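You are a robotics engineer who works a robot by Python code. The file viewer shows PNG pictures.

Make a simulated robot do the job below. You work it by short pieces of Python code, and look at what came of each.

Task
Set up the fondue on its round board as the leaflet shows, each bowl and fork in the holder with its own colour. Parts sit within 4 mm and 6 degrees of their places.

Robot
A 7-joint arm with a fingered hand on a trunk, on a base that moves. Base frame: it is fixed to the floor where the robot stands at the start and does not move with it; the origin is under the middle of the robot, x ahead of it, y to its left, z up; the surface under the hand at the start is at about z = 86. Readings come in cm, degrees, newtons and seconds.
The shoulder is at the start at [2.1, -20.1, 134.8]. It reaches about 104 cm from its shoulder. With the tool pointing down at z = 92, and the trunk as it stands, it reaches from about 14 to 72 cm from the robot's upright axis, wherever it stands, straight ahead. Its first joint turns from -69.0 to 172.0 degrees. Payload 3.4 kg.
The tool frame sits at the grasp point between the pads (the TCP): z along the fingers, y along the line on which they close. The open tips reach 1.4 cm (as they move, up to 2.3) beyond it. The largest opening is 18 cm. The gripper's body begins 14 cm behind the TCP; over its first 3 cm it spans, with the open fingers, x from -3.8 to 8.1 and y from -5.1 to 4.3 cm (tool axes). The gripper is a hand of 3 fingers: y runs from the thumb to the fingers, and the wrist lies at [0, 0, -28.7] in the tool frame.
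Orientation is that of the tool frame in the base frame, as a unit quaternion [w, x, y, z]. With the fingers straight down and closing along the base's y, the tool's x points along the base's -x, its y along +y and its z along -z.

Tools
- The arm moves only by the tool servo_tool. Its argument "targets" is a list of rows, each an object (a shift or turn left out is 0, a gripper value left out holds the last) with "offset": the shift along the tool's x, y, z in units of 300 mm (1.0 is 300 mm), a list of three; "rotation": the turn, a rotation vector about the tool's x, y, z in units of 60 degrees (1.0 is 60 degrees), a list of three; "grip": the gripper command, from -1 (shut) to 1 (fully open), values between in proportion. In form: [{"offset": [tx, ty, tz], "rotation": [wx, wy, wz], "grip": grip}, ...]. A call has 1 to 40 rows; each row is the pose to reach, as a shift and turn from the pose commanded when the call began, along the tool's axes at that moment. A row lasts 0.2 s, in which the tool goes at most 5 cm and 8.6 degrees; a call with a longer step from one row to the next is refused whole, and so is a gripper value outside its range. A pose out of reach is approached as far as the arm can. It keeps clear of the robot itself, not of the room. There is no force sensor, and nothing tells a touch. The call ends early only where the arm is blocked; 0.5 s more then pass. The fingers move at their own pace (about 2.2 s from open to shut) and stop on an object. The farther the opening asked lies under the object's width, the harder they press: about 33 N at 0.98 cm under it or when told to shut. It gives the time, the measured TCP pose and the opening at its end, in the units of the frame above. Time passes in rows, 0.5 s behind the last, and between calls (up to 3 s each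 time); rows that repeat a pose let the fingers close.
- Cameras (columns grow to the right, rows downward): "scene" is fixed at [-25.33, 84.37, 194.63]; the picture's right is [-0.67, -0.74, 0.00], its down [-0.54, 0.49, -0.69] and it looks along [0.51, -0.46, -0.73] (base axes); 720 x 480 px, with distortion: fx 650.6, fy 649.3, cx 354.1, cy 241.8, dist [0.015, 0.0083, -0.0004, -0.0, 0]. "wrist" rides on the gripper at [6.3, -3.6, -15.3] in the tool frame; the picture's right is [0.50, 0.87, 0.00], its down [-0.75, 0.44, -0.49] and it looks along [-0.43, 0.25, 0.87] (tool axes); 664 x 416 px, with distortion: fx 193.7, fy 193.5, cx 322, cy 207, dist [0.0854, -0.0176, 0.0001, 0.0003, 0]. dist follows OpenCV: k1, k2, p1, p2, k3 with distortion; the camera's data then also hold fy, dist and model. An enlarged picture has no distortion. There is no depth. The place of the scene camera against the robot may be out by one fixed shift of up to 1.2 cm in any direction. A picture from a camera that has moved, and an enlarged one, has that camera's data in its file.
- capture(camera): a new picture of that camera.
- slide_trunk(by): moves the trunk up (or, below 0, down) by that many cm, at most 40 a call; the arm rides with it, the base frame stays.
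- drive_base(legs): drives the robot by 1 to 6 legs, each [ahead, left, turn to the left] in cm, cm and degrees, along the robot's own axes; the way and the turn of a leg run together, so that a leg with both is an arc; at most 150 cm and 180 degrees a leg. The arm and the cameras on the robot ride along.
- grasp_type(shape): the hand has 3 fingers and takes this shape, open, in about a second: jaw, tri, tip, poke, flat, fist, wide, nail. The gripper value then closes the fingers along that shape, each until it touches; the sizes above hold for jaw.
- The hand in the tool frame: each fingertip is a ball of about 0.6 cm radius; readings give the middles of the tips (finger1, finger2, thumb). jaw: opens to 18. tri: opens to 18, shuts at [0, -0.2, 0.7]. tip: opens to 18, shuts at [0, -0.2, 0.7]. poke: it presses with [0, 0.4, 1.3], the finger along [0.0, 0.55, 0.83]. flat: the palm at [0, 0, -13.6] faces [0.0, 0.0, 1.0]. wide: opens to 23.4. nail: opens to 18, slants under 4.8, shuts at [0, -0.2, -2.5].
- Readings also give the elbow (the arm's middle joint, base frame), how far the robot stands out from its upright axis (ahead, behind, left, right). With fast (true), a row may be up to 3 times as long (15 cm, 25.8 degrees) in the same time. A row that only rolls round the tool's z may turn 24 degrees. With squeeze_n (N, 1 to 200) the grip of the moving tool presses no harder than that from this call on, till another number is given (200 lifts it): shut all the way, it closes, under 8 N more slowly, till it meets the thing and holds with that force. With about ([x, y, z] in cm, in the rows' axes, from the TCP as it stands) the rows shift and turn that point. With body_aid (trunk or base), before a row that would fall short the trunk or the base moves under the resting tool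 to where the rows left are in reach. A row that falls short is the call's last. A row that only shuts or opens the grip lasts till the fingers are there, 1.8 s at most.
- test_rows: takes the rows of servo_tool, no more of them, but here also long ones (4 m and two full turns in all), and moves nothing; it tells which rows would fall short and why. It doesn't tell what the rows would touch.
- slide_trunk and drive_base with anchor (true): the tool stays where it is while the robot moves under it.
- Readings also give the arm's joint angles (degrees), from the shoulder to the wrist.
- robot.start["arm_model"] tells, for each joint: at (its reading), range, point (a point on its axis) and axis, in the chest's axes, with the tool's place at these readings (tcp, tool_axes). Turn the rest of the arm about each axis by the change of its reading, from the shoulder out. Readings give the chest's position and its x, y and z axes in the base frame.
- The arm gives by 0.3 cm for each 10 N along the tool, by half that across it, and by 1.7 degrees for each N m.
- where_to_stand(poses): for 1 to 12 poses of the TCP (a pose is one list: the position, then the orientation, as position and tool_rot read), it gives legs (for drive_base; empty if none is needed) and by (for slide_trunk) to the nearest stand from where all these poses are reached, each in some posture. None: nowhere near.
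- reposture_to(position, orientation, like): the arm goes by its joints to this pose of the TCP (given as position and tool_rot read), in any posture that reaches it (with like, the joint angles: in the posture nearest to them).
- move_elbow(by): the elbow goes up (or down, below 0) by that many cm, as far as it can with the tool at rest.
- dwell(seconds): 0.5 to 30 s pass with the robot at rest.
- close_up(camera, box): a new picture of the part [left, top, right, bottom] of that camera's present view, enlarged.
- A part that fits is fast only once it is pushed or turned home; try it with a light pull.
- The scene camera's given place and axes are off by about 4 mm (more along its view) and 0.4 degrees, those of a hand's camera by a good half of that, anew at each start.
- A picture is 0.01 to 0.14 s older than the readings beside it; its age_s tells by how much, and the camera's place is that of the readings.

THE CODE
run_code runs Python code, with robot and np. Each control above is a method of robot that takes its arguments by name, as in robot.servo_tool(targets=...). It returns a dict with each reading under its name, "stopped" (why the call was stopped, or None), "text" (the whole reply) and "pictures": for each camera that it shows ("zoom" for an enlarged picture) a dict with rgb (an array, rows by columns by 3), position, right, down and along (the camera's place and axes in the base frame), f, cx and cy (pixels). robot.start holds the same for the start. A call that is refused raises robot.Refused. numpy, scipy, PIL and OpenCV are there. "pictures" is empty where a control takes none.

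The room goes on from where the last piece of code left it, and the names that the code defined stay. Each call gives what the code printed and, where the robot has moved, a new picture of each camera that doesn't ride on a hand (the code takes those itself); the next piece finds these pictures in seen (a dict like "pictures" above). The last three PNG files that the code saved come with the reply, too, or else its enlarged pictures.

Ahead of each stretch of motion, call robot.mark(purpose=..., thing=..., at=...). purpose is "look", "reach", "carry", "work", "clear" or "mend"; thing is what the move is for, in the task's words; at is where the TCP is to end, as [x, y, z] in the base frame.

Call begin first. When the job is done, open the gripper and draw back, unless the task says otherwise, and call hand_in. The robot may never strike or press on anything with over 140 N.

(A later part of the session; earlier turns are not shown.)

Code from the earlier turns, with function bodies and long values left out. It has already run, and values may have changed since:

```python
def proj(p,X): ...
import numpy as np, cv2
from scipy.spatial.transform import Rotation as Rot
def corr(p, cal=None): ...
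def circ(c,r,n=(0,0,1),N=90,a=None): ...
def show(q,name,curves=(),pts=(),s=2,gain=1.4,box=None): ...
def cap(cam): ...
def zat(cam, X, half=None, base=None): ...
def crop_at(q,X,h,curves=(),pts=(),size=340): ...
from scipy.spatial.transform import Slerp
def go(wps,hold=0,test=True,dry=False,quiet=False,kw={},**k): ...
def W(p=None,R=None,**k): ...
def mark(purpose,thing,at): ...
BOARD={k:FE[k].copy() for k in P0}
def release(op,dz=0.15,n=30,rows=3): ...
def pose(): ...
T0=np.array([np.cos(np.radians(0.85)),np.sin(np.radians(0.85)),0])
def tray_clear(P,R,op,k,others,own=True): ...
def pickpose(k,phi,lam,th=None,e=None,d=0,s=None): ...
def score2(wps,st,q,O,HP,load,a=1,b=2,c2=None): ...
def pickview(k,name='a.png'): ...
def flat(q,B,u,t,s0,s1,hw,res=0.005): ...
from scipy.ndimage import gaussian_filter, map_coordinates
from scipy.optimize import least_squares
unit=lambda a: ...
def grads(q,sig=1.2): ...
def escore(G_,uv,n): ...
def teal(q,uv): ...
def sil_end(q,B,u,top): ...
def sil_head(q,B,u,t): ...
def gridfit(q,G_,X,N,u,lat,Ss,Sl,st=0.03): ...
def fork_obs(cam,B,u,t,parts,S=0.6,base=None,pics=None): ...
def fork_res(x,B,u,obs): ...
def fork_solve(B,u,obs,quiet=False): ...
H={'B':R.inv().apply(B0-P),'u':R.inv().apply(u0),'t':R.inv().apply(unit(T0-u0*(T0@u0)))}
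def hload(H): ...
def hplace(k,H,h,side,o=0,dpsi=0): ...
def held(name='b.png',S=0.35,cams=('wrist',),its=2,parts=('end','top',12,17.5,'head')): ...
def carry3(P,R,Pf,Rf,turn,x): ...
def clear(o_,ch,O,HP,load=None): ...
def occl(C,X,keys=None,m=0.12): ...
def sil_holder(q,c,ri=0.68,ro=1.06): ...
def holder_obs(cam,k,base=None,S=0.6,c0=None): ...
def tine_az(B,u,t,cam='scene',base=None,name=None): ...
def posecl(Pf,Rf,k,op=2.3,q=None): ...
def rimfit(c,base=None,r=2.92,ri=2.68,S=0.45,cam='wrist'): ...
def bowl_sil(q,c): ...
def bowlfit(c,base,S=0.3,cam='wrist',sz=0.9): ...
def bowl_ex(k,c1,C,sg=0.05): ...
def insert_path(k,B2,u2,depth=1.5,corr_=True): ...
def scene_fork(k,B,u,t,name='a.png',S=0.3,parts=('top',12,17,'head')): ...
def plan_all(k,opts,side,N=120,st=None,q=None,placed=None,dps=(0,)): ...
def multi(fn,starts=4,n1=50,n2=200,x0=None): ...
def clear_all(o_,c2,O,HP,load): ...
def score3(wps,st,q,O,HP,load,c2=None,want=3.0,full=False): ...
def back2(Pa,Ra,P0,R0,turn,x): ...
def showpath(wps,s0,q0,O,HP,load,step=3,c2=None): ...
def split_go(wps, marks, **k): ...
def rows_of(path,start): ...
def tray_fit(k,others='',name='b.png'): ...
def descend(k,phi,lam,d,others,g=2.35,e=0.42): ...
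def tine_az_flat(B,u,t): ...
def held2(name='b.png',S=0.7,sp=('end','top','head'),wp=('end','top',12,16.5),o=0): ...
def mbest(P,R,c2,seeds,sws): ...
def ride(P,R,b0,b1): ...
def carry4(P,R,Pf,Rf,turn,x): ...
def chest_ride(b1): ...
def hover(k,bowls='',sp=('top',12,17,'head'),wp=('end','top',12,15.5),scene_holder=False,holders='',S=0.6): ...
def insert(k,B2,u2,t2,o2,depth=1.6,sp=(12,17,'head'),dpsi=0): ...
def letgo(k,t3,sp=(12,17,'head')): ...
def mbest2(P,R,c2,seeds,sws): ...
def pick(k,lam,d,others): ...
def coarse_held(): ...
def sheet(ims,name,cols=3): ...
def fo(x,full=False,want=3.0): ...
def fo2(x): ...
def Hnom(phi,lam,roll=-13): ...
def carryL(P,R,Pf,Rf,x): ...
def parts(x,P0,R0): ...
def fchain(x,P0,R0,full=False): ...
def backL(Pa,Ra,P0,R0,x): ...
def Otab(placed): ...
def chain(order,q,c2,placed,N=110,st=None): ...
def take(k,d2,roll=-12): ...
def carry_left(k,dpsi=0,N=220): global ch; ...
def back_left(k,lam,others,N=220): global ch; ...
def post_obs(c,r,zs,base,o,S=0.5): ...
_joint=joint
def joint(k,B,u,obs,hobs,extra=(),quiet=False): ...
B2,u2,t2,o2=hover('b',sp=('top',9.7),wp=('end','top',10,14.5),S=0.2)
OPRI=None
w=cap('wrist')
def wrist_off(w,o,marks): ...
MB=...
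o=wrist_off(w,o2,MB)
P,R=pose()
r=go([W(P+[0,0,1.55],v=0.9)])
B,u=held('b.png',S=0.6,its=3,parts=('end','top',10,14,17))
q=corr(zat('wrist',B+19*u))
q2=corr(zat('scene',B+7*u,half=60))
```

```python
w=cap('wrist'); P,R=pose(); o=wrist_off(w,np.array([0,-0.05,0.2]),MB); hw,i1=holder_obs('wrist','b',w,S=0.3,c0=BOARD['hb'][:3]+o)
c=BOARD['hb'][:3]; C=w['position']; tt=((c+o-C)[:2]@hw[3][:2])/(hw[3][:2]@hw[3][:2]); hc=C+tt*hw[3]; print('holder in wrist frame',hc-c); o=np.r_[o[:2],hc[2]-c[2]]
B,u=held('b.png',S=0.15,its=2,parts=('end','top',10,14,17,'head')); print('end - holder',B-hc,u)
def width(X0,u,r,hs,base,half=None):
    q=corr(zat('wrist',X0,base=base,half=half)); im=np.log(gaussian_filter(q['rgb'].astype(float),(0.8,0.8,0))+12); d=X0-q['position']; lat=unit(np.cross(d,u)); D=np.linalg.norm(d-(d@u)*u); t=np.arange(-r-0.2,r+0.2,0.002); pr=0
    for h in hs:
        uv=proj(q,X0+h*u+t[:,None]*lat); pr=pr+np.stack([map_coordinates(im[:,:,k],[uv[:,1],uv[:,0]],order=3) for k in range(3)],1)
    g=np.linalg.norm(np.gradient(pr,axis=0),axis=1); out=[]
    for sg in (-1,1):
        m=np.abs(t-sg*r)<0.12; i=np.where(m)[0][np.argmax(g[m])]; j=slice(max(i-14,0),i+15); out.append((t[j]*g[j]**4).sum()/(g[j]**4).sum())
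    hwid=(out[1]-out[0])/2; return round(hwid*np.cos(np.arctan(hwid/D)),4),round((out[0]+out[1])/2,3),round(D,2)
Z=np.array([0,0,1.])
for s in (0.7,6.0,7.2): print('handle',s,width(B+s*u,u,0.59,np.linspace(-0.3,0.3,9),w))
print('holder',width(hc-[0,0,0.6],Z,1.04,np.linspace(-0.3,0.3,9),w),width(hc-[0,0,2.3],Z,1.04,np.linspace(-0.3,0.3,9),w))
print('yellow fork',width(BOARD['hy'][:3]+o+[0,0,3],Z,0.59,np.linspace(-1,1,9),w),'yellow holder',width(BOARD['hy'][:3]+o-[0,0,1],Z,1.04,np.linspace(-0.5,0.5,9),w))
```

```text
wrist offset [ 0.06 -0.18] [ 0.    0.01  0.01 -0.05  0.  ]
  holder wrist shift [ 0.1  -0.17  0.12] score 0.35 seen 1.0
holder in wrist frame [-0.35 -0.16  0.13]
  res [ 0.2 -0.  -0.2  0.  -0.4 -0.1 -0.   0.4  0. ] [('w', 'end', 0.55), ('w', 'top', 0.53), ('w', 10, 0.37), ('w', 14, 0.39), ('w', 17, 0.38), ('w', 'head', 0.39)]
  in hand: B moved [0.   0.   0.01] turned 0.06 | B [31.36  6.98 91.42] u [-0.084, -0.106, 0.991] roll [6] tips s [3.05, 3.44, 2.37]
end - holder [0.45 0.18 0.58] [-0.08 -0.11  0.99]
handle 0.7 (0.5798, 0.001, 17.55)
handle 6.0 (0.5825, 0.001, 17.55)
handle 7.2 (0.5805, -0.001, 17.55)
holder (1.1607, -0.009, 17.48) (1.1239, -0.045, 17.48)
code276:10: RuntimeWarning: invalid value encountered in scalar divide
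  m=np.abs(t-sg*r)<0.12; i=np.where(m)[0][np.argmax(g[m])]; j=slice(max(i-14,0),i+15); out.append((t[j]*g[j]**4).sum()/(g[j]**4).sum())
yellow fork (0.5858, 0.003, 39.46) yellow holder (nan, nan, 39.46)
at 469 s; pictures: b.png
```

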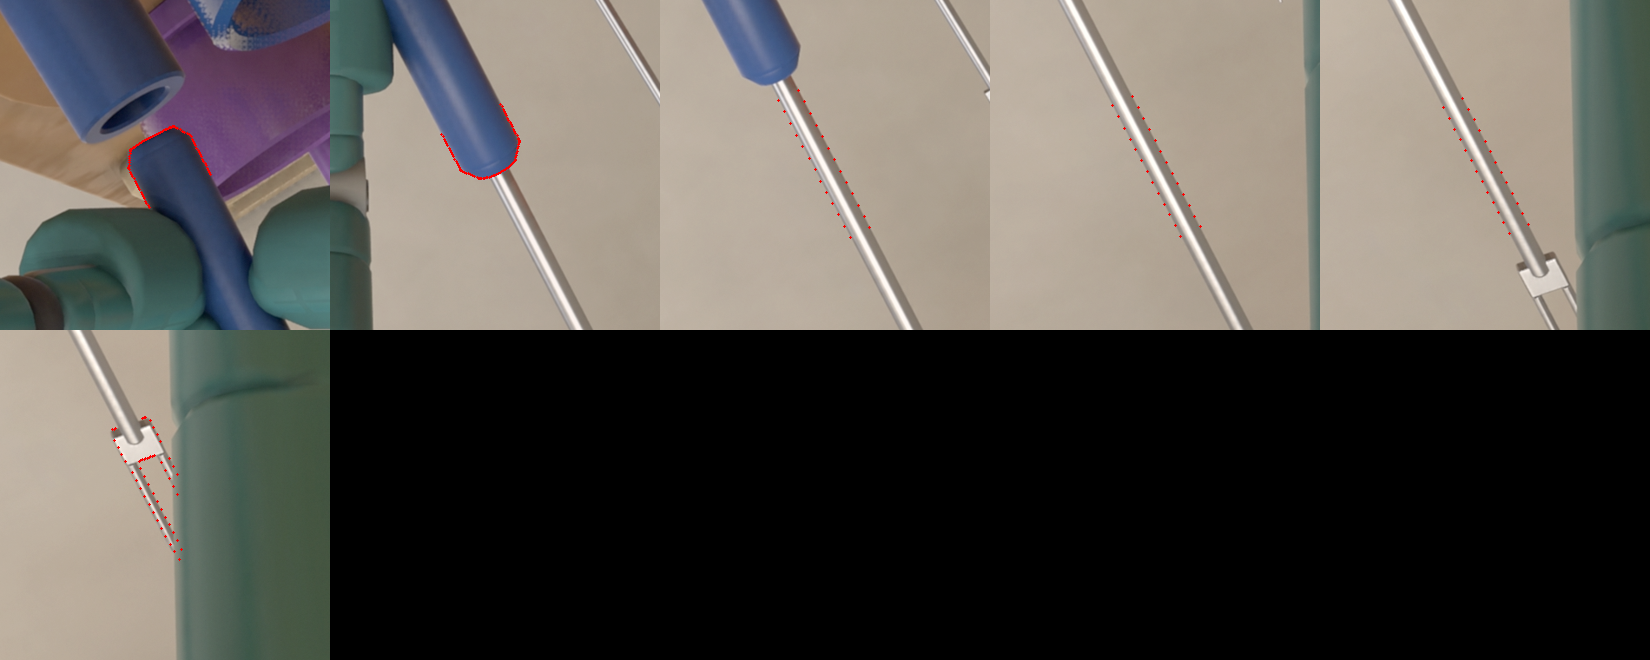

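```python
def wmeas(k,marks,o0,S=0.25):
    w=cap('wrist'); c=BOARD['h'+k][:3]; o=wrist_off(w,np.array(o0),marks); hw,i1=holder_obs('wrist',k,w,S=0.35,c0=c+o); C=hw[2]
    tt=((c+o-C)[:2]@hw[3][:2])/(hw[3][:2]@hw[3][:2]); hc=C+tt*hw[3]; hc[:2]=0.5*(hc[:2]+(c+o)[:2]); o=hc-c
    B,u=held('b.png',S=S,its=3,parts=('end','top',10,14,17,'head')); print('end - holder',B-hc,'u',u.round(3).tolist(),'o',o); return B-o,u,o
B2,u2,o2=wmeas('b',MB,o,0.15); P,R=pose()
Rf=Rot.from_euler('z',-2,degrees=True)*Rot.from_rotvec(np.cross(u2,Z)/np.linalg.norm(np.cross(u2,Z))*np.arccos(u2[2]))*R; Pf=BOARD['hb'][:3]+o2+[0,0,0.35]-Rf.apply(H['B'])
print(posecl(Pf-o2-[0,0,1.5],Rf,'b',op=2.1))
r=go([W(Pf,Rf,v=1.8)]); print(Pf,r['fingertips'])
B2,u2,o2=wmeas('b',MB,o2)
```

```text
wrist offset [ 0.06 -0.19] [ 0.    0.01  0.01 -0.09 -0.  ]
  holder wrist shift [ 0.09 -0.19  0.12] score 0.35 seen 1.0
  res [ 0.2 -0.   0.   0.  -0.5 -0.2 -0.   0.6  0. ] [('w', 'end', 0.55), ('w', 'top', 0.53), ('w', 10, 0.38), ('w', 14, 0.39), ('w', 17, 0.38), ('w', 'head', 0.4)]
  in hand: B moved [-0. -0. -0.] turned 0.04 | B [31.35  6.98 91.42] u [-0.083, -0.107, 0.991] roll [6] tips s [3.05, 3.44, 2.36]
end - holder [0.02 0.21 0.59] u [-0.083, -0.107, 0.991] o [ 0.08 -0.19  0.12]
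([('hb', 0.08), ('bowlb', 0.9), ('table', 1.69), ('pot', 5.93), ('legs', 5.94)], array([ -22.,  122.,  -25.,  128., -103.,  103.,  -33.]), 0.0)
t 470.6 stop None P [30.83  7.57 94.35] (read [30.86, 7.8, 94.24] ) z [0.095, -0.951, -0.295] yaw -164.35 open 1.5 
  q [-20.9, 128.2, -26.6, 130.2, -99.4, 98.5, -32.4] elbow [31.53, 20.8, 135.45] base [-18.85, 41.85, 47.9] trunk -27.4
[30.69  7.62 94.4 ] [[1.27, 0.81, 0.73], [-0.56, 0.08, 0.43], [0.02, -0.82, 0.6]]
  wrist offset [ 0.13 -0.16] [ 0.    0.    0.01 -0.03  0.  ]
  holder wrist shift [ 0.19 -0.16  0.05] score 0.45 seen 0.84
  res [ 0.1  0.   0.1 -0.  -0.2 -0.2 -0.1  0.4  0. ] [('w', 'end', 0.68), ('w', 'top', 0.54), ('w', 10, 0.4), ('w', 14, 0.36), ('w', 17, 0.37), ('w', 'head', 0.43)]
  in hand: B moved [-0.01 -0.02 -0.01] turned 0.42 | B [31.45  6.73 91.12] u [0.004, -0.003, 1.0] roll [6] tips s [3.06, 3.44, 2.37]
end - holder [ 0.04 -0.06  0.35] u [0.004, -0.003, 1.0] o [ 0.16 -0.17  0.05]
at 471 s; pictures: scene, b.png
```

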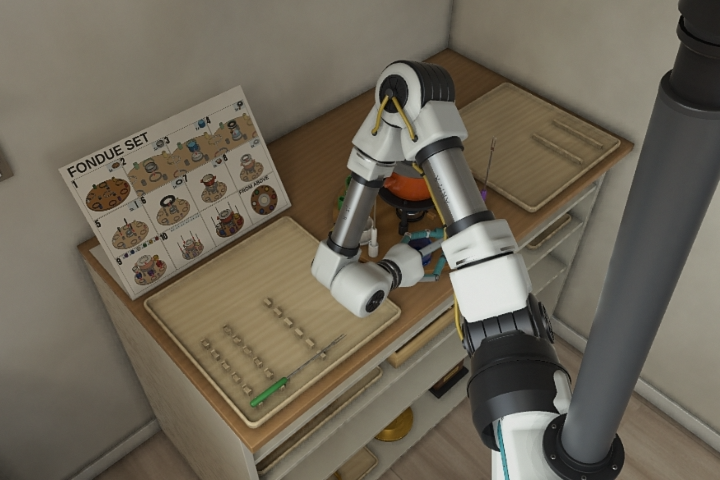

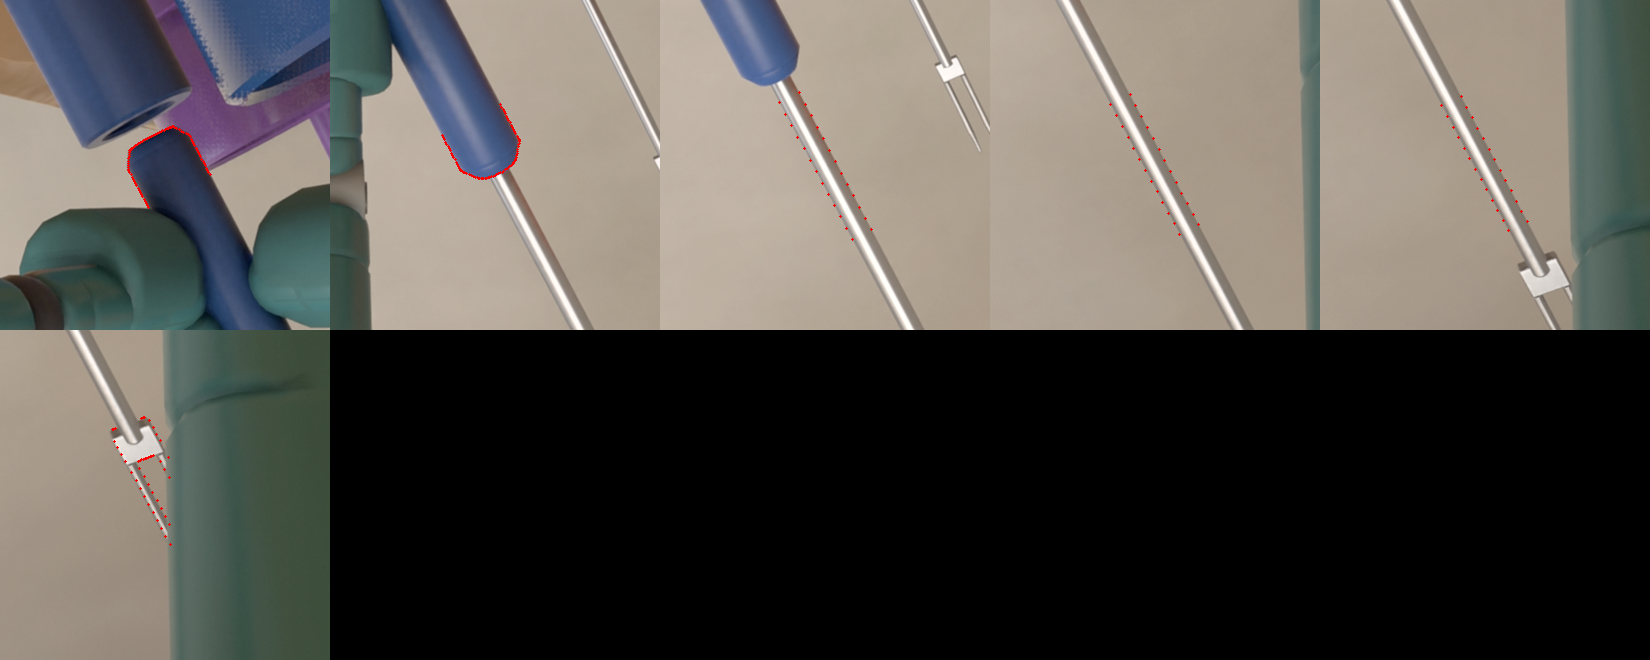

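```python
P,R=pose(); c=BOARD['hb'][:3]; dxy=np.r_[(c-B2)[:2]*[1,0.7],0]; h=B2[2]-c[2]
mark('carry','blue fork',P+dxy-[0,0,h+1.15])
r=go([W(P+dxy-[0,0,0.1],v=0.5,b=0.05),W(P+dxy-[0,0,h+1.15],v=0.45)]); print(P+dxy-[0,0,h+1.15],r['fingertips'])
B,u=held('b.png',S=0.5,its=3,parts=('top',10,14,17,'head'))
show(corr(zat('wrist',c+o2+[0,0,1.2],half=60)),'c.png',s=1.3)
```

```text
t 471.8 stop None P [30.73  7.61 93.06] (read [30.75, 7.79, 92.83] ) z [0.096, -0.952, -0.291] yaw -164.38 open 1.49 
  q [-23.9, 126.0, -24.7, 129.1, -100.4, 99.1, -31.0] elbow [32.31, 20.83, 133.93] base [-18.85, 41.84, 47.9] trunk -27.4
[30.79  7.61 92.85] [[1.27, 0.81, 0.73], [-0.48, 0.07, 0.39], [0.02, -0.82, 0.6]]
  res [ 0.1 -0.  -0.2  0.1 -0.1  0.1  0. ] [('w', 'top', 0.55), ('w', 10, 0.42), ('w', 14, 0.36), ('w', 17, 0.36), ('w', 'head', 0.46)]
  in hand: B moved [ 0.01 -0.04 -0.03] turned 0.83 | B [31.34  6.8  89.8 ] u [0.015, 0.012, 1.0] roll [9] tips s [3.1, 3.43, 2.39]
at 472 s; pictures: scene, b.png, c.png
```

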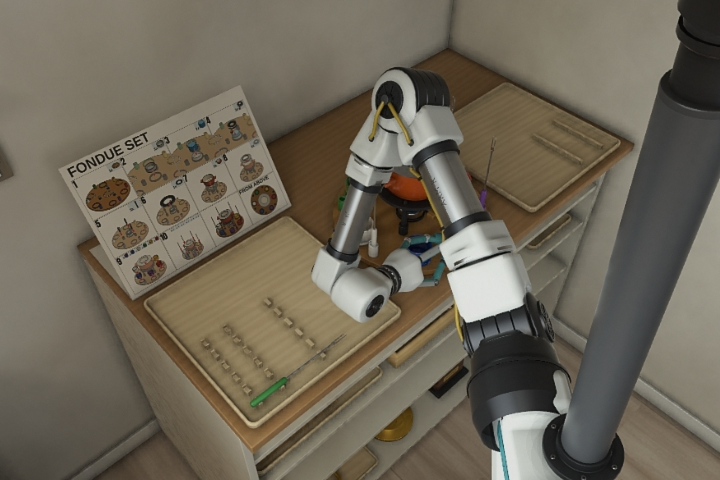

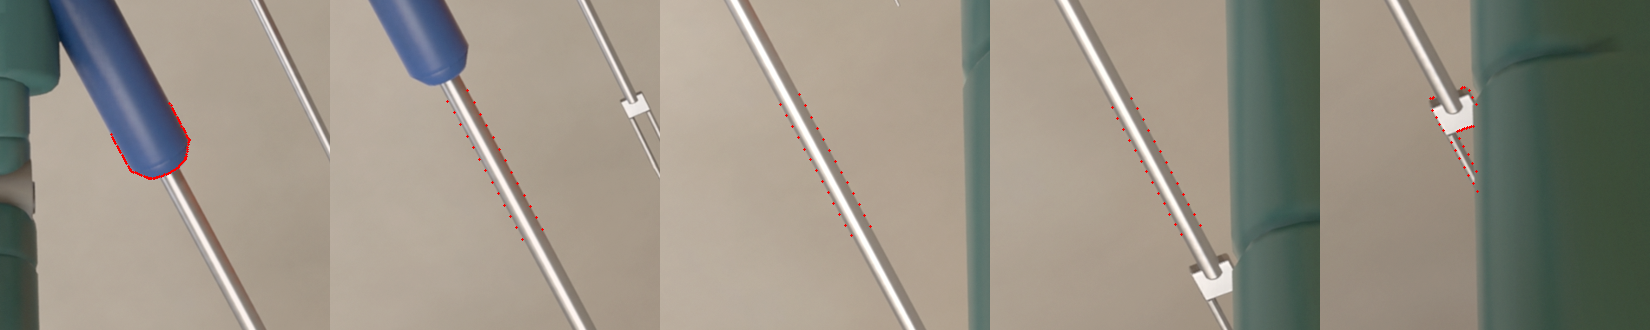

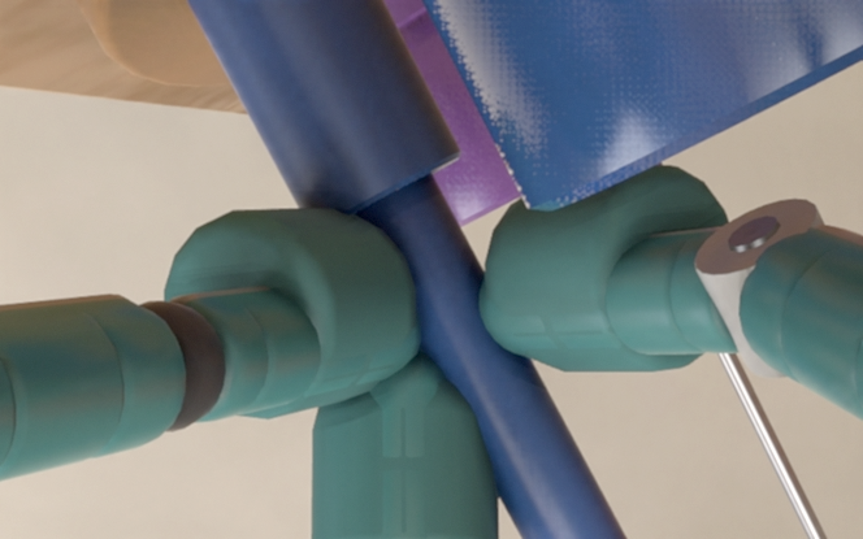

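```python
P,R=pose(); mark('clear','blue fork',P+[0,0,0.4]); r=release(2.4,0.4); print(r['fingertips'])
w=cap('wrist'); o=wrist_off(w,o2,MB); hw,i1=holder_obs('wrist','b',w,S=0.3,c0=c+o)
def standing(k,cam,base,o=0,parts=('top',10,14,17,'head'),S=0.5,t=None):
    c=BOARD['h'+k][:3]; B=c-[0,0,3.15]+o; ob,im=fork_obs(cam,B,Z,T0 if t is None else t,list(parts),S,base); out=[]
    for a in ob:
        X=B+a[4]*Z-a[2]; lat=unit(np.cross(a[3],Z)); up=np.cross(lat,a[3]); out.append((a[6],round(-X@lat,2),round(-X@up/(up@Z),2) if a[0]=='pt' else '',round(a[5],2)))
    print(k,cam,out); return im
sheet(standing('b','wrist',w,o),'a.png',5); show(corr(zat('wrist',c+[0,0,3],half=110)),'b.png',s=1.2)
```

```text
t 473.5 stop None P [30.85  7.68 93.33] (read [30.77, 7.82, 93.15] ) z [0.095, -0.95, -0.296] yaw -164.27 open 2.48 
  q [-23.1, 126.5, -25.2, 129.4, -100.2, 98.9, -31.3] elbow [31.96, 20.68, 134.43] base [-18.86, 41.84, 47.9] trunk -27.4
[[1.6, 0.93, 0.67], [-1.54, 0.82, 0.73], [0.03, -1.82, 0.7]]
  wrist offset [ 0.17 -0.06] [-0.   -0.    0.01 -0.02  0.01]
  holder wrist shift [ 0.13 -0.06  0.12] score 0.36 seen 0.84
b wrist [('top', -0.02, 0.05, 0.59), (10, -0.02, '', 0.46), (14, -0.03, '', 0.4), (17, -0.04, '', 0.37), ('head', -0.08, 0.05, 0.42)]
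at 474 s; pictures: scene, a.png, b.png
```

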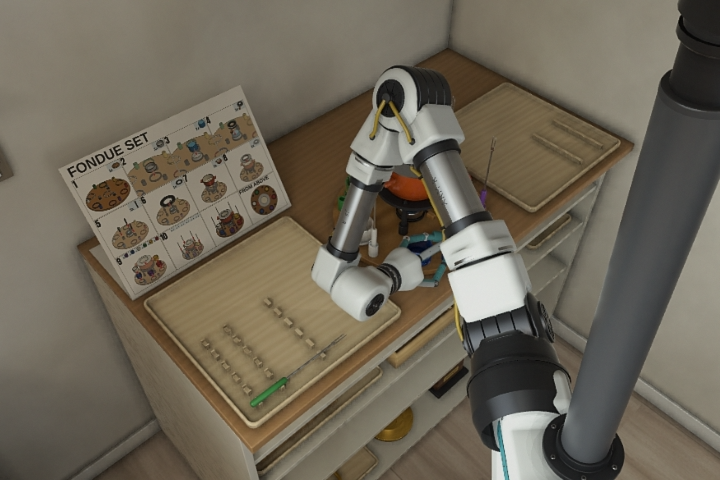

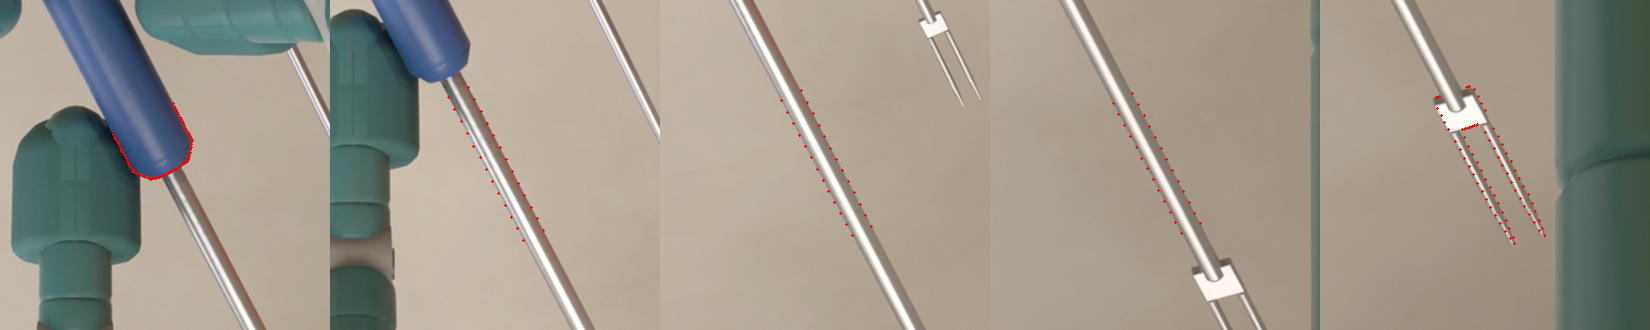

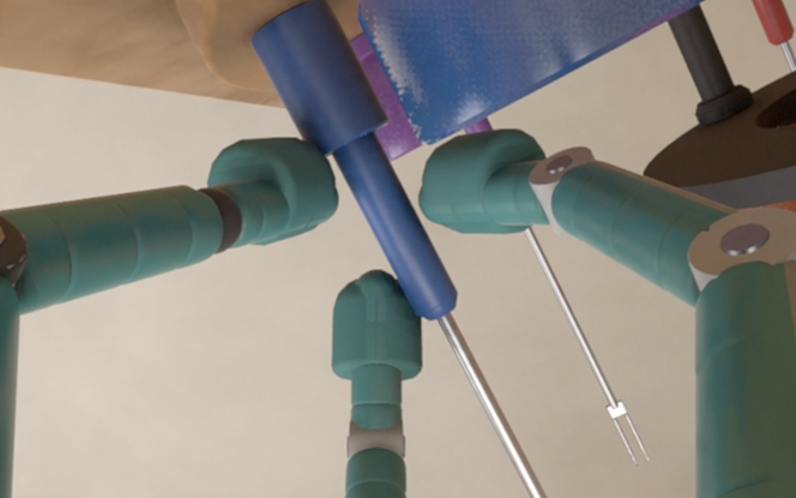

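```python
DONEF=['y','r','p','w','b']
def backL(Pa,Ra,P0,R0,x):
    sl=Slerp([0,1],Rot.concatenate([R0,Ra])); m=0.5*(P0+Pa); hh=-Ra.apply([0,0,1])*[1,1,0]
    Rm=Rot.from_rotvec(np.radians([x[2]*0.5,x[3]*0.7,x[6]]))*sl(float(np.clip(0.25+0.45*x[1]/0.7,0,1)))
    return [W(Pa+4.0*hh+[0,0,3.6],v=2.2,b=2),W([m[0]+0.6*x[8],m[1]+x[9],x[10]-1],Rm,b=10),W(P0-6*R0.apply([0,0,1])+[0,-0.5,1],R0,b=2.5),W(P0-2.3*R0.apply([0,0,1]),v=2)]
d=back_left('g',-8,'')
if d is not None:
    ims=[]; X=np.array([29,55.0,87])
    for cam,hf in (('scene',None),('wrist',90)):
        q=corr(zat(cam,X+[0,-3,0],half=hf)); ims.append(crop_at(q,X+[0,-3,0],200,pts=[proj(q,[[x,y,z] for x,z in ((28.5,86.6),(27.5,87.5)) for y in np.arange(44,60,0.5)])],size=700))
    sheet(ims,'c.png',2)
```

```text
(1.1617813337980933, ((0.11, 'forkb', 1, -0.1), 24, 13, 11, 20, 232, 51), array([ -6.83, 103.22,   3.76, 120.02, -70.24,  60.21, -45.36]))
0 [30.8  8.3 93.9] [ 0.09 -0.95 -0.3 ] [ -23.  127.  -25.  129. -100.   99.  -33.] [ 32.  21. 135.] [('forkb', -0.1), ('hb', 1.0)]
3 [30.5 13.7 96.8] [ 0.08 -0.92 -0.38] [-17. 130. -19. 130. -91. 101. -36.] [ 30.  21. 138.] [('forkb', 4.2), ('bowlb', 4.5)]
6 [30.5 23.6 96.4] [ 0.01 -0.71 -0.7 ] [ -2. 128. -14. 127. -79.  96. -44.] [ 27.  16. 139.] [('sockets', 5.1), ('lying', 6.6)]
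9 [30.5 33.6 96.1] [-0.05 -0.38 -0.93] [  8. 120. -11. 124. -71.  89. -46.] [ 26.  12. 136.] [('lying', 5.7), ('sockets', 5.8)]
12 [30.6 44.9 95.6] [-0.1   0.02 -0.99] [ 11. 110.  -7. 121. -67.  79. -46.] [ 28.  10. 130.] [('lying', 5.3), ('table', 6.8)]
15 [30.6 52.8 94.6] [-0.14  0.31 -0.94] [ 12. 101.  -8. 120. -68.  68. -46.] [ 29.   9. 124.] [('lying', 1.3), ('table', 2.8)]
18 [30.2 54.7 90.8] [-0.14  0.31 -0.94] [ -7. 103.   4. 120. -70.  60. -45.] [ 31.  11. 125.] [('lying', 0.7), ('table', 2.2)]
t 477.9 stop None P [30.15 54.66 90.49] (read [30.32, 54.62, 90.56] ) z [-0.133, 0.302, -0.944] yaw -150.79 open 2.49 
  q [-7.4, 105.8, 3.7, 121.3, -69.6, 58.1, -44.1] elbow [30.63, 11.6, 126.26] base [-18.86, 41.85, 47.9] trunk -27.4
[[1.6, 0.93, 0.67], [-1.53, 0.91, 0.69], [0.03, -1.82, 0.7]]
shift [ 0.21 -0.05 -0.09] res [-0.   -0.    0.02  0.   -0.01 -0.01]
  roll change -11.7 [-10. -15.] [0.36 0.37]
[ 0.98  0.01 -0.2 ]
at 478 s; pictures: scene, b.png, a.png, c.png
```

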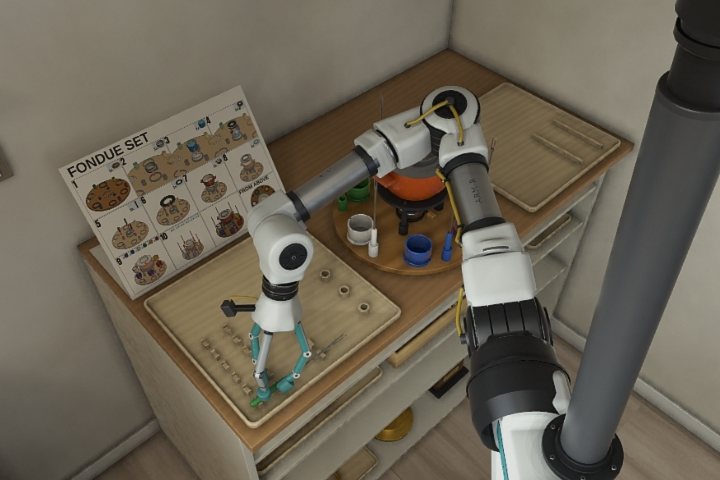

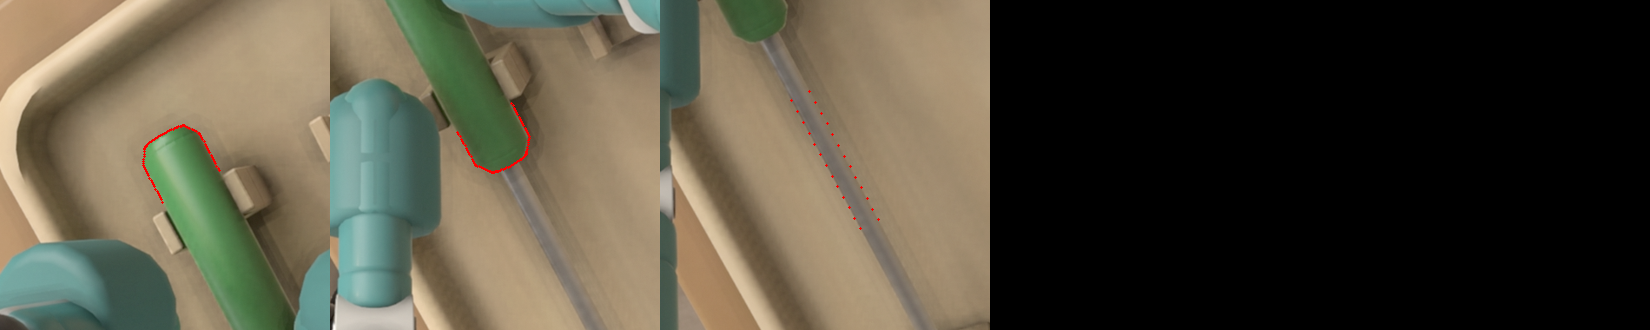

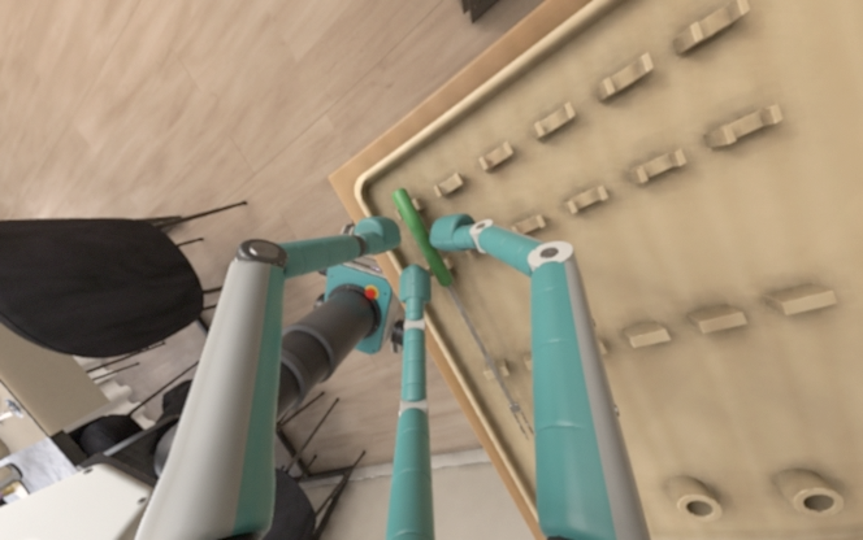

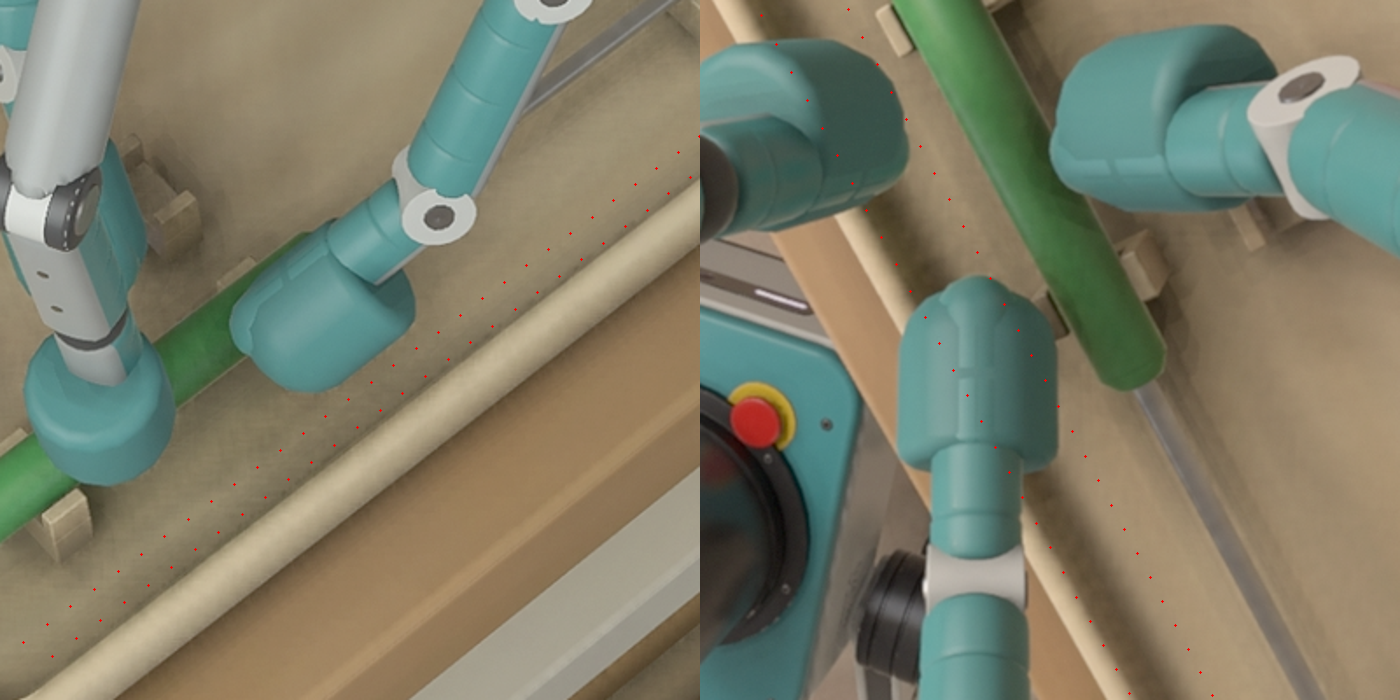

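```python
def descend(k,phi,lam,d,others,e=0.42):
    P0,R0=pickpose(k,phi,lam,d=d,e=e); z0=R0.apply([0,0,1]); print([tray_clear(P0-d-t*z0,R0,2.45,k,others) for t in (0.6,0)])
    r=go([W(P0-1.3*z0,R0,v=1.0,b=0.5),W(P0,R0,v=0.7)]); print(P0,r['fingertips']); return P0,R0
d2=pick('g',-8,d*[1,1,0.5],'')
```

```text
[{'floor': 1.03, 'blocks': 0.23, 'own': 0.15}, {'floor': 0.46, 'blocks': 0.14, 'own': 0.22}]
t 479.0 stop None P [29.95 55.37 88.72] (read [30.02, 55.62, 88.8] ) z [-0.141, 0.31, -0.94] yaw -150.85 open 2.49 
  q [-13.4, 107.2, 5.8, 120.8, -69.7, 53.8, -44.4] elbow [31.44, 12.75, 126.63] base [-18.86, 41.84, 47.9] trunk -27.4
[30.06 55.41 88.61] [[1.6, 0.93, 0.67], [-1.53, 0.91, 0.69], [0.03, -1.82, 0.7]]
shift [ 0.15 -0.13  0.01] res [-0.01  0.    0.01 -0.    0.  ]
miss [-0.05  0.04  0.05]
t 480.1 stop None P [29.94 55.37 88.73] (read [30.01, 55.63, 88.81] ) z [-0.141, 0.311, -0.94] yaw -150.81 open 1.52 
  q [-13.4, 107.2, 5.8, 120.8, -69.7, 53.8, -44.5] elbow [31.47, 12.64, 126.59] base [-18.86, 41.85, 47.9] trunk -27.4
  tips [[1.29, 0.84, 0.67], [-0.68, 0.08, 0.49], [-0.06, -0.92, 0.52]]
t 481.4 stop None P [29.89 55.31 91.11] (read [30.02, 55.34, 91.14] ) z [-0.14, 0.31, -0.94] yaw -150.85 open 1.48 
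  q [-8.8, 106.7, 5.3, 121.0, -68.1, 57.6, -44.2] elbow [31.02, 11.81, 127.0] base [-18.85, 41.84, 47.9] trunk -27.4
[[1.34, 0.74, 0.64], [-0.61, 0.21, 0.48], [-0.06, -0.92, 0.52]]
  coarse [ 0.39 -2.    0.03]
  res [-0.  -0.2 -0.  -0.  -0.  -0.   0.2  0.5 -0.   0.5  0.1  0.3] [('w', 'end', 0.43), ('w', 'top', 0.5), ('w', 12, 0.39), ('w', 16.5, 0.34), ('s', 'end', 0.39), ('s', 'top', 0.44), ('s', 'head', 0.41)]
  B [30.15 59.07 90.33] u [0.065, -0.998, 0.022] tips s [3.58, 4.03, 2.83]
  roll change -5.9 [-5.] [0.44]
{'B': array([ 2.03, -2.69,  1.87]), 'u': array([-0.43,  0.84, -0.34]), 't': array([0.85, 0.5 , 0.17])} [ 0.95  0.05 -0.31]
at 481 s; pictures: scene, b.png
```

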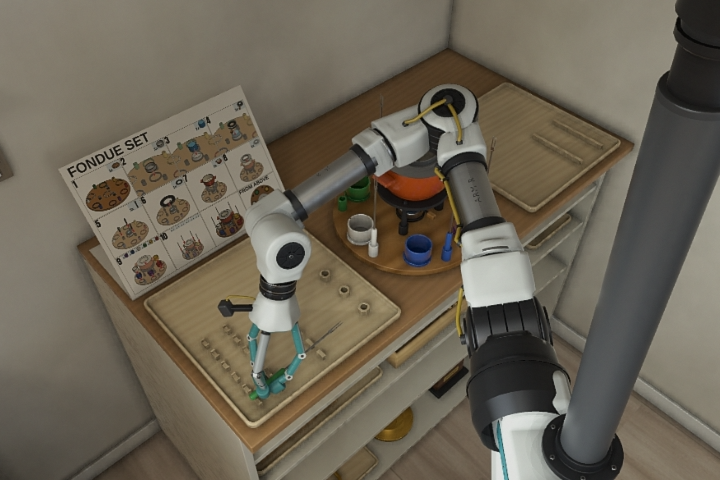

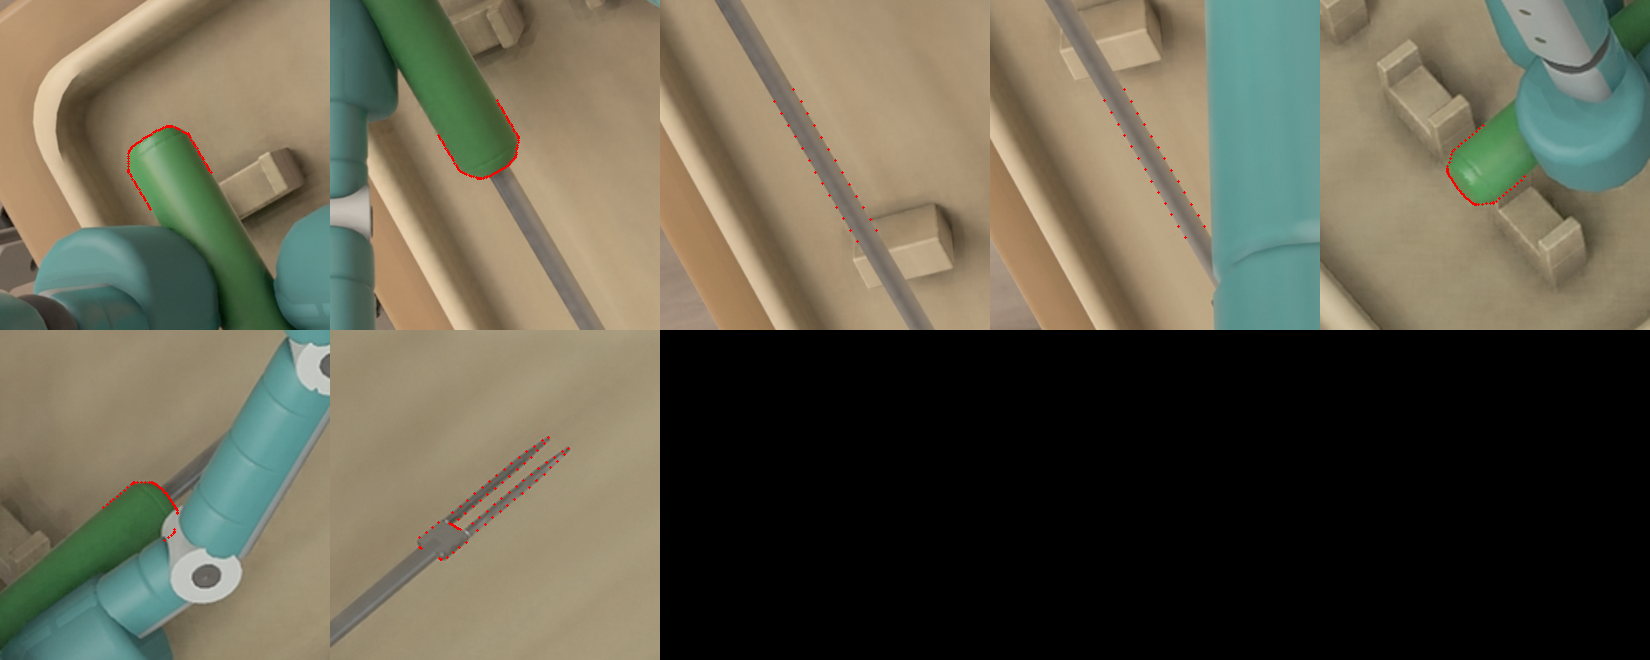

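```python
HG0={a:b.copy() for a,b in H.items()}
carry_left('g',dpsi=-4,N=260)
```

```text
[ 0.12 -0.93 -0.34] (1.175000217847464, ((0.24, 'forkw', 8, 3.7), 15, 12, 5, 19, 228, 53), array([-38.47, 132.26,  -9.91,  82.03, -94.68,  91.02, -67.98]))
0 [29.9 55.2 92. ] [-0.14  0.31 -0.94] [ -6. 105.   4. 120. -68.  60. -45.] [ 31.  11. 126.] [('lying', 2.0), ('table', 3.5)]
3 [33.8 49.7 95. ] [-0.09  0.11 -0.99] [ -1. 111.   3. 115. -66.  72. -48.] [ 30.  12. 130.] [('lying', 4.3), ('table', 5.8)]
6 [41.2 39.7 95.8] [ 0.03 -0.27 -0.96] [ -7. 122.   0. 107. -71.  83. -55.] [ 29.  16. 135.] [('forkw', 3.7), ('lying', 4.3)]
9 [48.1 29.6 96.9] [ 0.09 -0.63 -0.78] [-17. 130.  -4.  98. -79.  90. -62.] [ 30.  22. 138.] [('sockets', 4.3), ('bowlw', 5.5)]
12 [54.3 19.8 98.2] [ 0.11 -0.87 -0.48] [-29. 134.  -9.  88. -89.  93. -68.] [ 32.  27. 136.] [('bowlw', 4.9), ('bowlg', 6.0)]
15 [56.9 15.2 97.4] [ 0.12 -0.93 -0.34] [-36. 134. -10.  83. -94.  92. -69.] [ 34.  28. 134.] [('bowlg', 2.8), ('bowlw', 3.7)]
17 [57.2 14.  95.6] [ 0.12 -0.93 -0.34] [-38. 132. -10.  82. -95.  91. -68.] [ 34.  28. 133.] [('bowlg', 2.8), ('bowlw', 3.7)]
([('hg', -0.02), ('table', 2.24), ('bowlg', 2.81), ('bowlw', 2.84), ('pot', 5.59)], array([-43., 132.,  -8.,  81., -95.,  90., -66.]), 0.0)
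t 485.7 stop None P [57.44 13.96 95.85] (read [57.48, 14.23, 95.85] ) z [0.127, -0.933, -0.337] yaw -162.53 open 1.46 
  q [-37.6, 133.9, -11.2, 83.4, -93.7, 90.7, -67.1] elbow [34.09, 28.33, 133.39] base [-18.85, 41.85, 47.9] trunk -27.4
[[1.34, 0.74, 0.64], [-0.61, 0.21, 0.48], [0.03, -1.02, 0.41]]
at 486 s; pictures: scene, a.png
```

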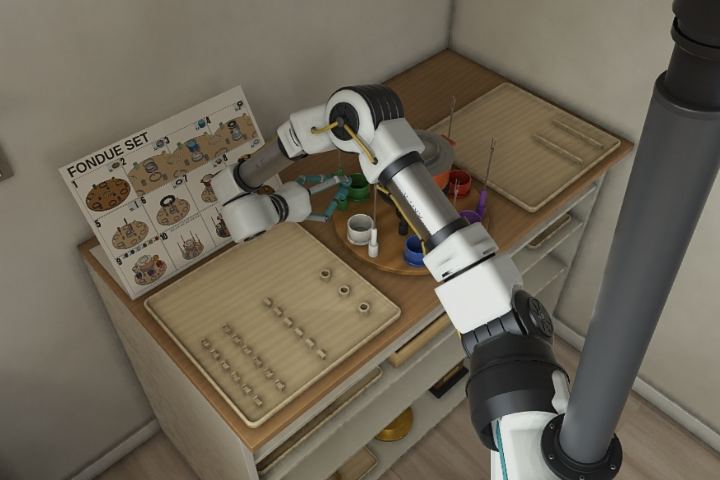

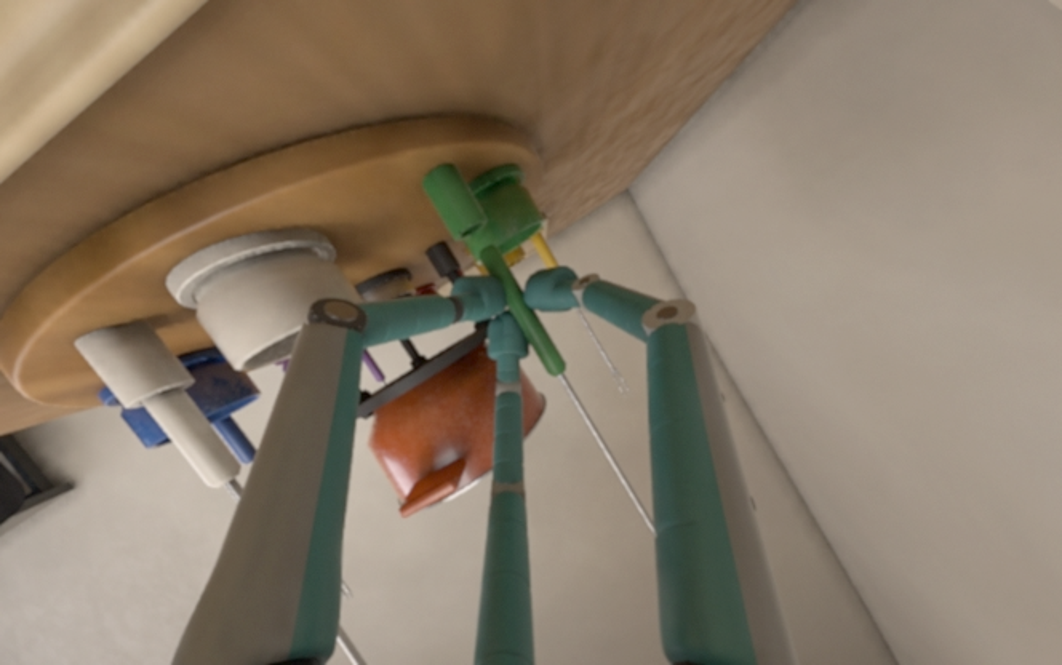

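```python
coarse_held(); P,R=pose(); B=P+R.apply(H['B']); u=R.apply(H['u']); w=cap('wrist')
MG=(('hg',BOARD['hg'],1.04,(88,90.3)),('hw',BOARD['hw'],1.04,(88,90.3)),('fw',BOARD['hw'],0.585,(91.5,95)),('s0',BOARD['s0'],1.02,(88,89.8)),('fy',BOARD['hy'],0.585,(92.5,95)),('fb',BOARD['hb'],0.585,(92.5,95)))
ims=[]
for nm,c_,r_,zs in MG:
    lat,v,sc,im=post_obs(c_,r_,zs,w,np.array([0.1,-0.1,0.25])); ims.append(im); print(nm,lat,round(v,3),round(sc,2))
sheet(ims,'b.png',3); o=wrist_off(w,np.array([0.1,-0.1,0.25]),MG)
q=corr(zat('scene',B+8*u,half=65)); show(q,'a.png',s=1.6,pts=[proj(q,[B+s*u-o for s in range(23)])],curves=[circ(BOARD['hg'][:3],1.05)])
```

```text
coarse [ 0.43 -0.5   0.03]
hg [-1.   0.1  0. ] -0.119 0.4
hw [-0.61  0.8   0.  ] -0.24 0.54
fw [-0.61  0.8   0.  ] -0.235 0.46
s0 [-0.98  0.22  0.  ] -0.104 0.51
fy [-1.   -0.07  0.  ] -0.068 0.43
fb [-0.64  0.76  0.  ] -0.201 0.52
  wrist offset [ 0.08 -0.22] [ 0.02  0.01  0.01 -0.02  0.   -0.02]
at 486 s; pictures: b.png, a.png
```

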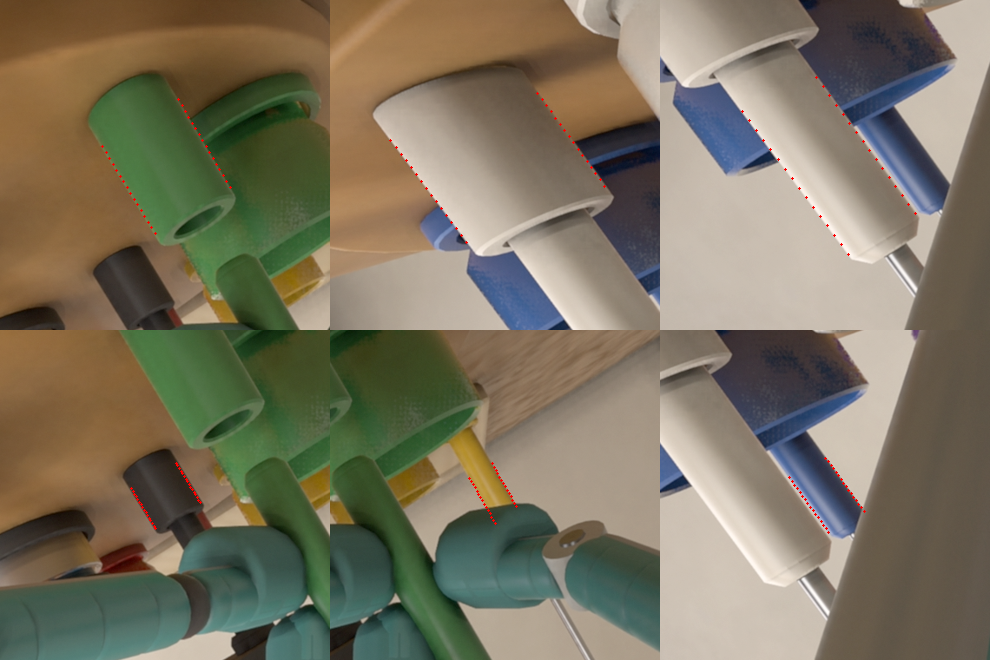

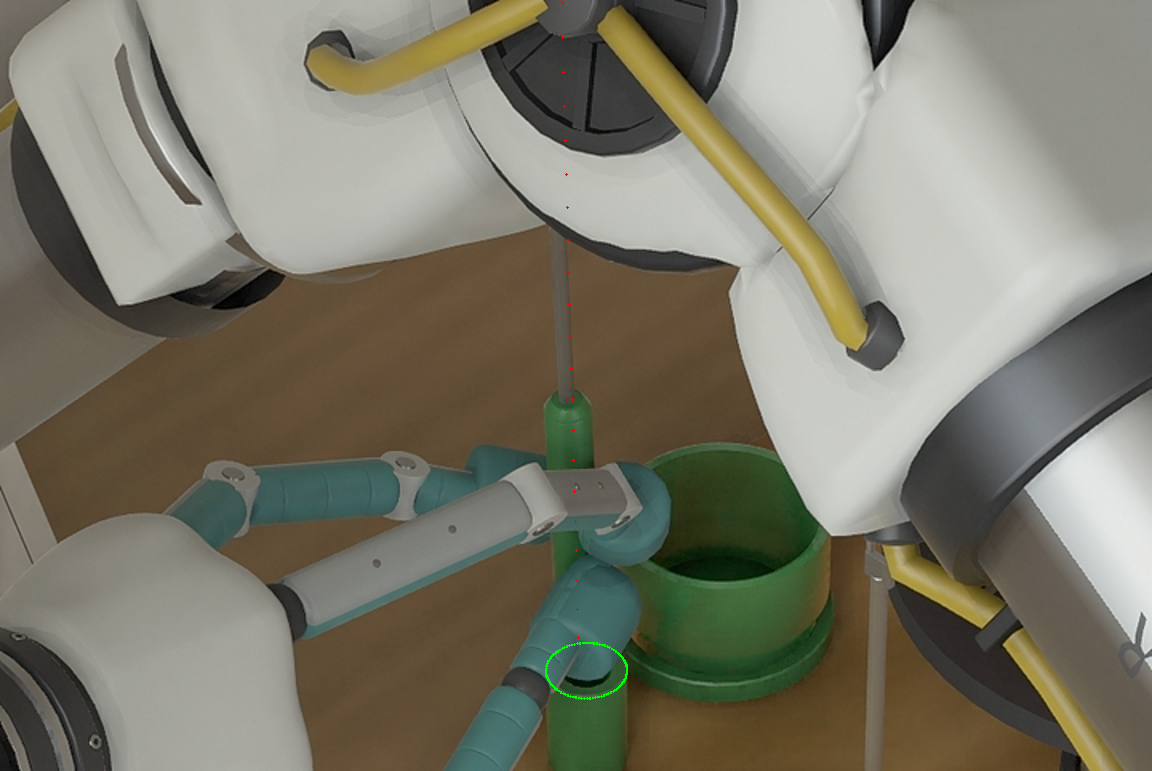

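```python
def joint(k,B,u,obs,hobs,extra=(),quiet=False):
    c=BOARD['h'+k][:3]
    def res(x):
        o={'wrist':x[5:8],'scene':x[8:11]}; ob=[(a[0],a[1],a[2]-o[a[1]])+tuple(a[3:]) for a in obs]; r,B2,u2=fork_res(x[:5],B,u,ob); rh=[]
        for h in hobs:
            X=c-(h[2]-o[h[1]]); lat=unit(np.cross(h[3],[0,0,1])); sg=0.02 if h[1]=='wrist' else 0.03; rh+=[X@lat/sg/1.5,X@np.cross(lat,h[3])/sg]
        rh+=list((x[5:7]-OPRI[:2])/0.02)
        return np.r_[r,rh],B2,u2
    f=lambda x:np.r_[res(x)[0],x[:3]/2,x[3:5]/0.3,x[5:8]/0.5,x[8:11]/0.05]
    x=least_squares(f,np.zeros(11),loss='soft_l1').x; sol=least_squares(f,x,loss='cauchy',f_scale=1.5); x=sol.x; r,B2,u2=res(x); cov=np.linalg.inv(sol.jac.T@sol.jac)
    if not quiet: print('  res',r.round(1),[a[1][0]+str(a[6]) for a in obs])
    print('  end - holder',B2-c,'sd',np.sqrt(np.diag(cov))[:3],'u',u2.round(3).tolist(),'tilt',np.degrees(np.arccos(u2[2])).round(2),'wrist off',x[5:8],'scene off',x[8:11])
    return B2,u2,x[5:8]
OPRI=o+[0.01,0,0]
B2,u2,t2,o2=hover('g',sp=('top',9.8,11.3),wp=('end','top',10,14.5),S=0.4)
w=cap('wrist')
for s in (0.6,1.0,5.8,6.5,7.2): print('handle',s,width(B2+o2+s*u2,u2,0.58,np.linspace(-0.25,0.25,9),w))
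q=corr(zat('wrist',B2+o2+19*u2)); show(q,'c.png',s=1.3,pts=[proj(q,[B2+o2+s*u2 for s in (17,18,19.3,20)])])
```

```text
holder wrist shift [ 0.08 -0.06  0.2 ] score 0.32 seen 1.0
  end - holder [ 0.18 -0.    1.2 ] sd [0.03 0.14 0.03] u [0.005, 0.036, 0.999] tilt 2.1 wrist off [ 0.08 -0.22  0.16] scene off [ 0.  0. -0.]
  end - holder [0.19 0.06 1.22] sd [0.03 0.15 0.03] u [0.015, 0.023, 1.0] tilt 1.57 wrist off [ 0.08 -0.22  0.16] scene off [-0.01 -0.   -0.01]
  res [ 0.  -0.  -5.7 -0.   2.7 -0.2 -0.   0.5 -0.1 -0.1 -0.7  0.  -0.4  0.1] ['wend', 'wtop', 'w10', 'w14.5', 'stop', 's9.8', 's11.3']
  end - holder [0.19 0.04 1.22] sd [0.03 0.15 0.03] u [0.015, 0.025, 1.0] tilt 1.67 wrist off [ 0.08 -0.22  0.16] scene off [-0.01  0.   -0.01]
  turned in hand 1.4 {'B': array([ 2.  , -2.68,  1.96]), 'u': array([-0.41,  0.84, -0.36]), 't': array([0.85, 0.49, 0.18])} [3.62, 4.02, 2.76]
handle 0.6 (0.5951, 0.001, 17.34)
handle 1.0 (0.5767, 0.025, 17.34)
handle 5.8 (0.5849, 0.082, 17.34)
handle 6.5 (0.5868, 0.094, 17.34)
handle 7.2 (0.5878, 0.102, 17.34)
at 486 s; pictures: a.png, b.png, c.png
```

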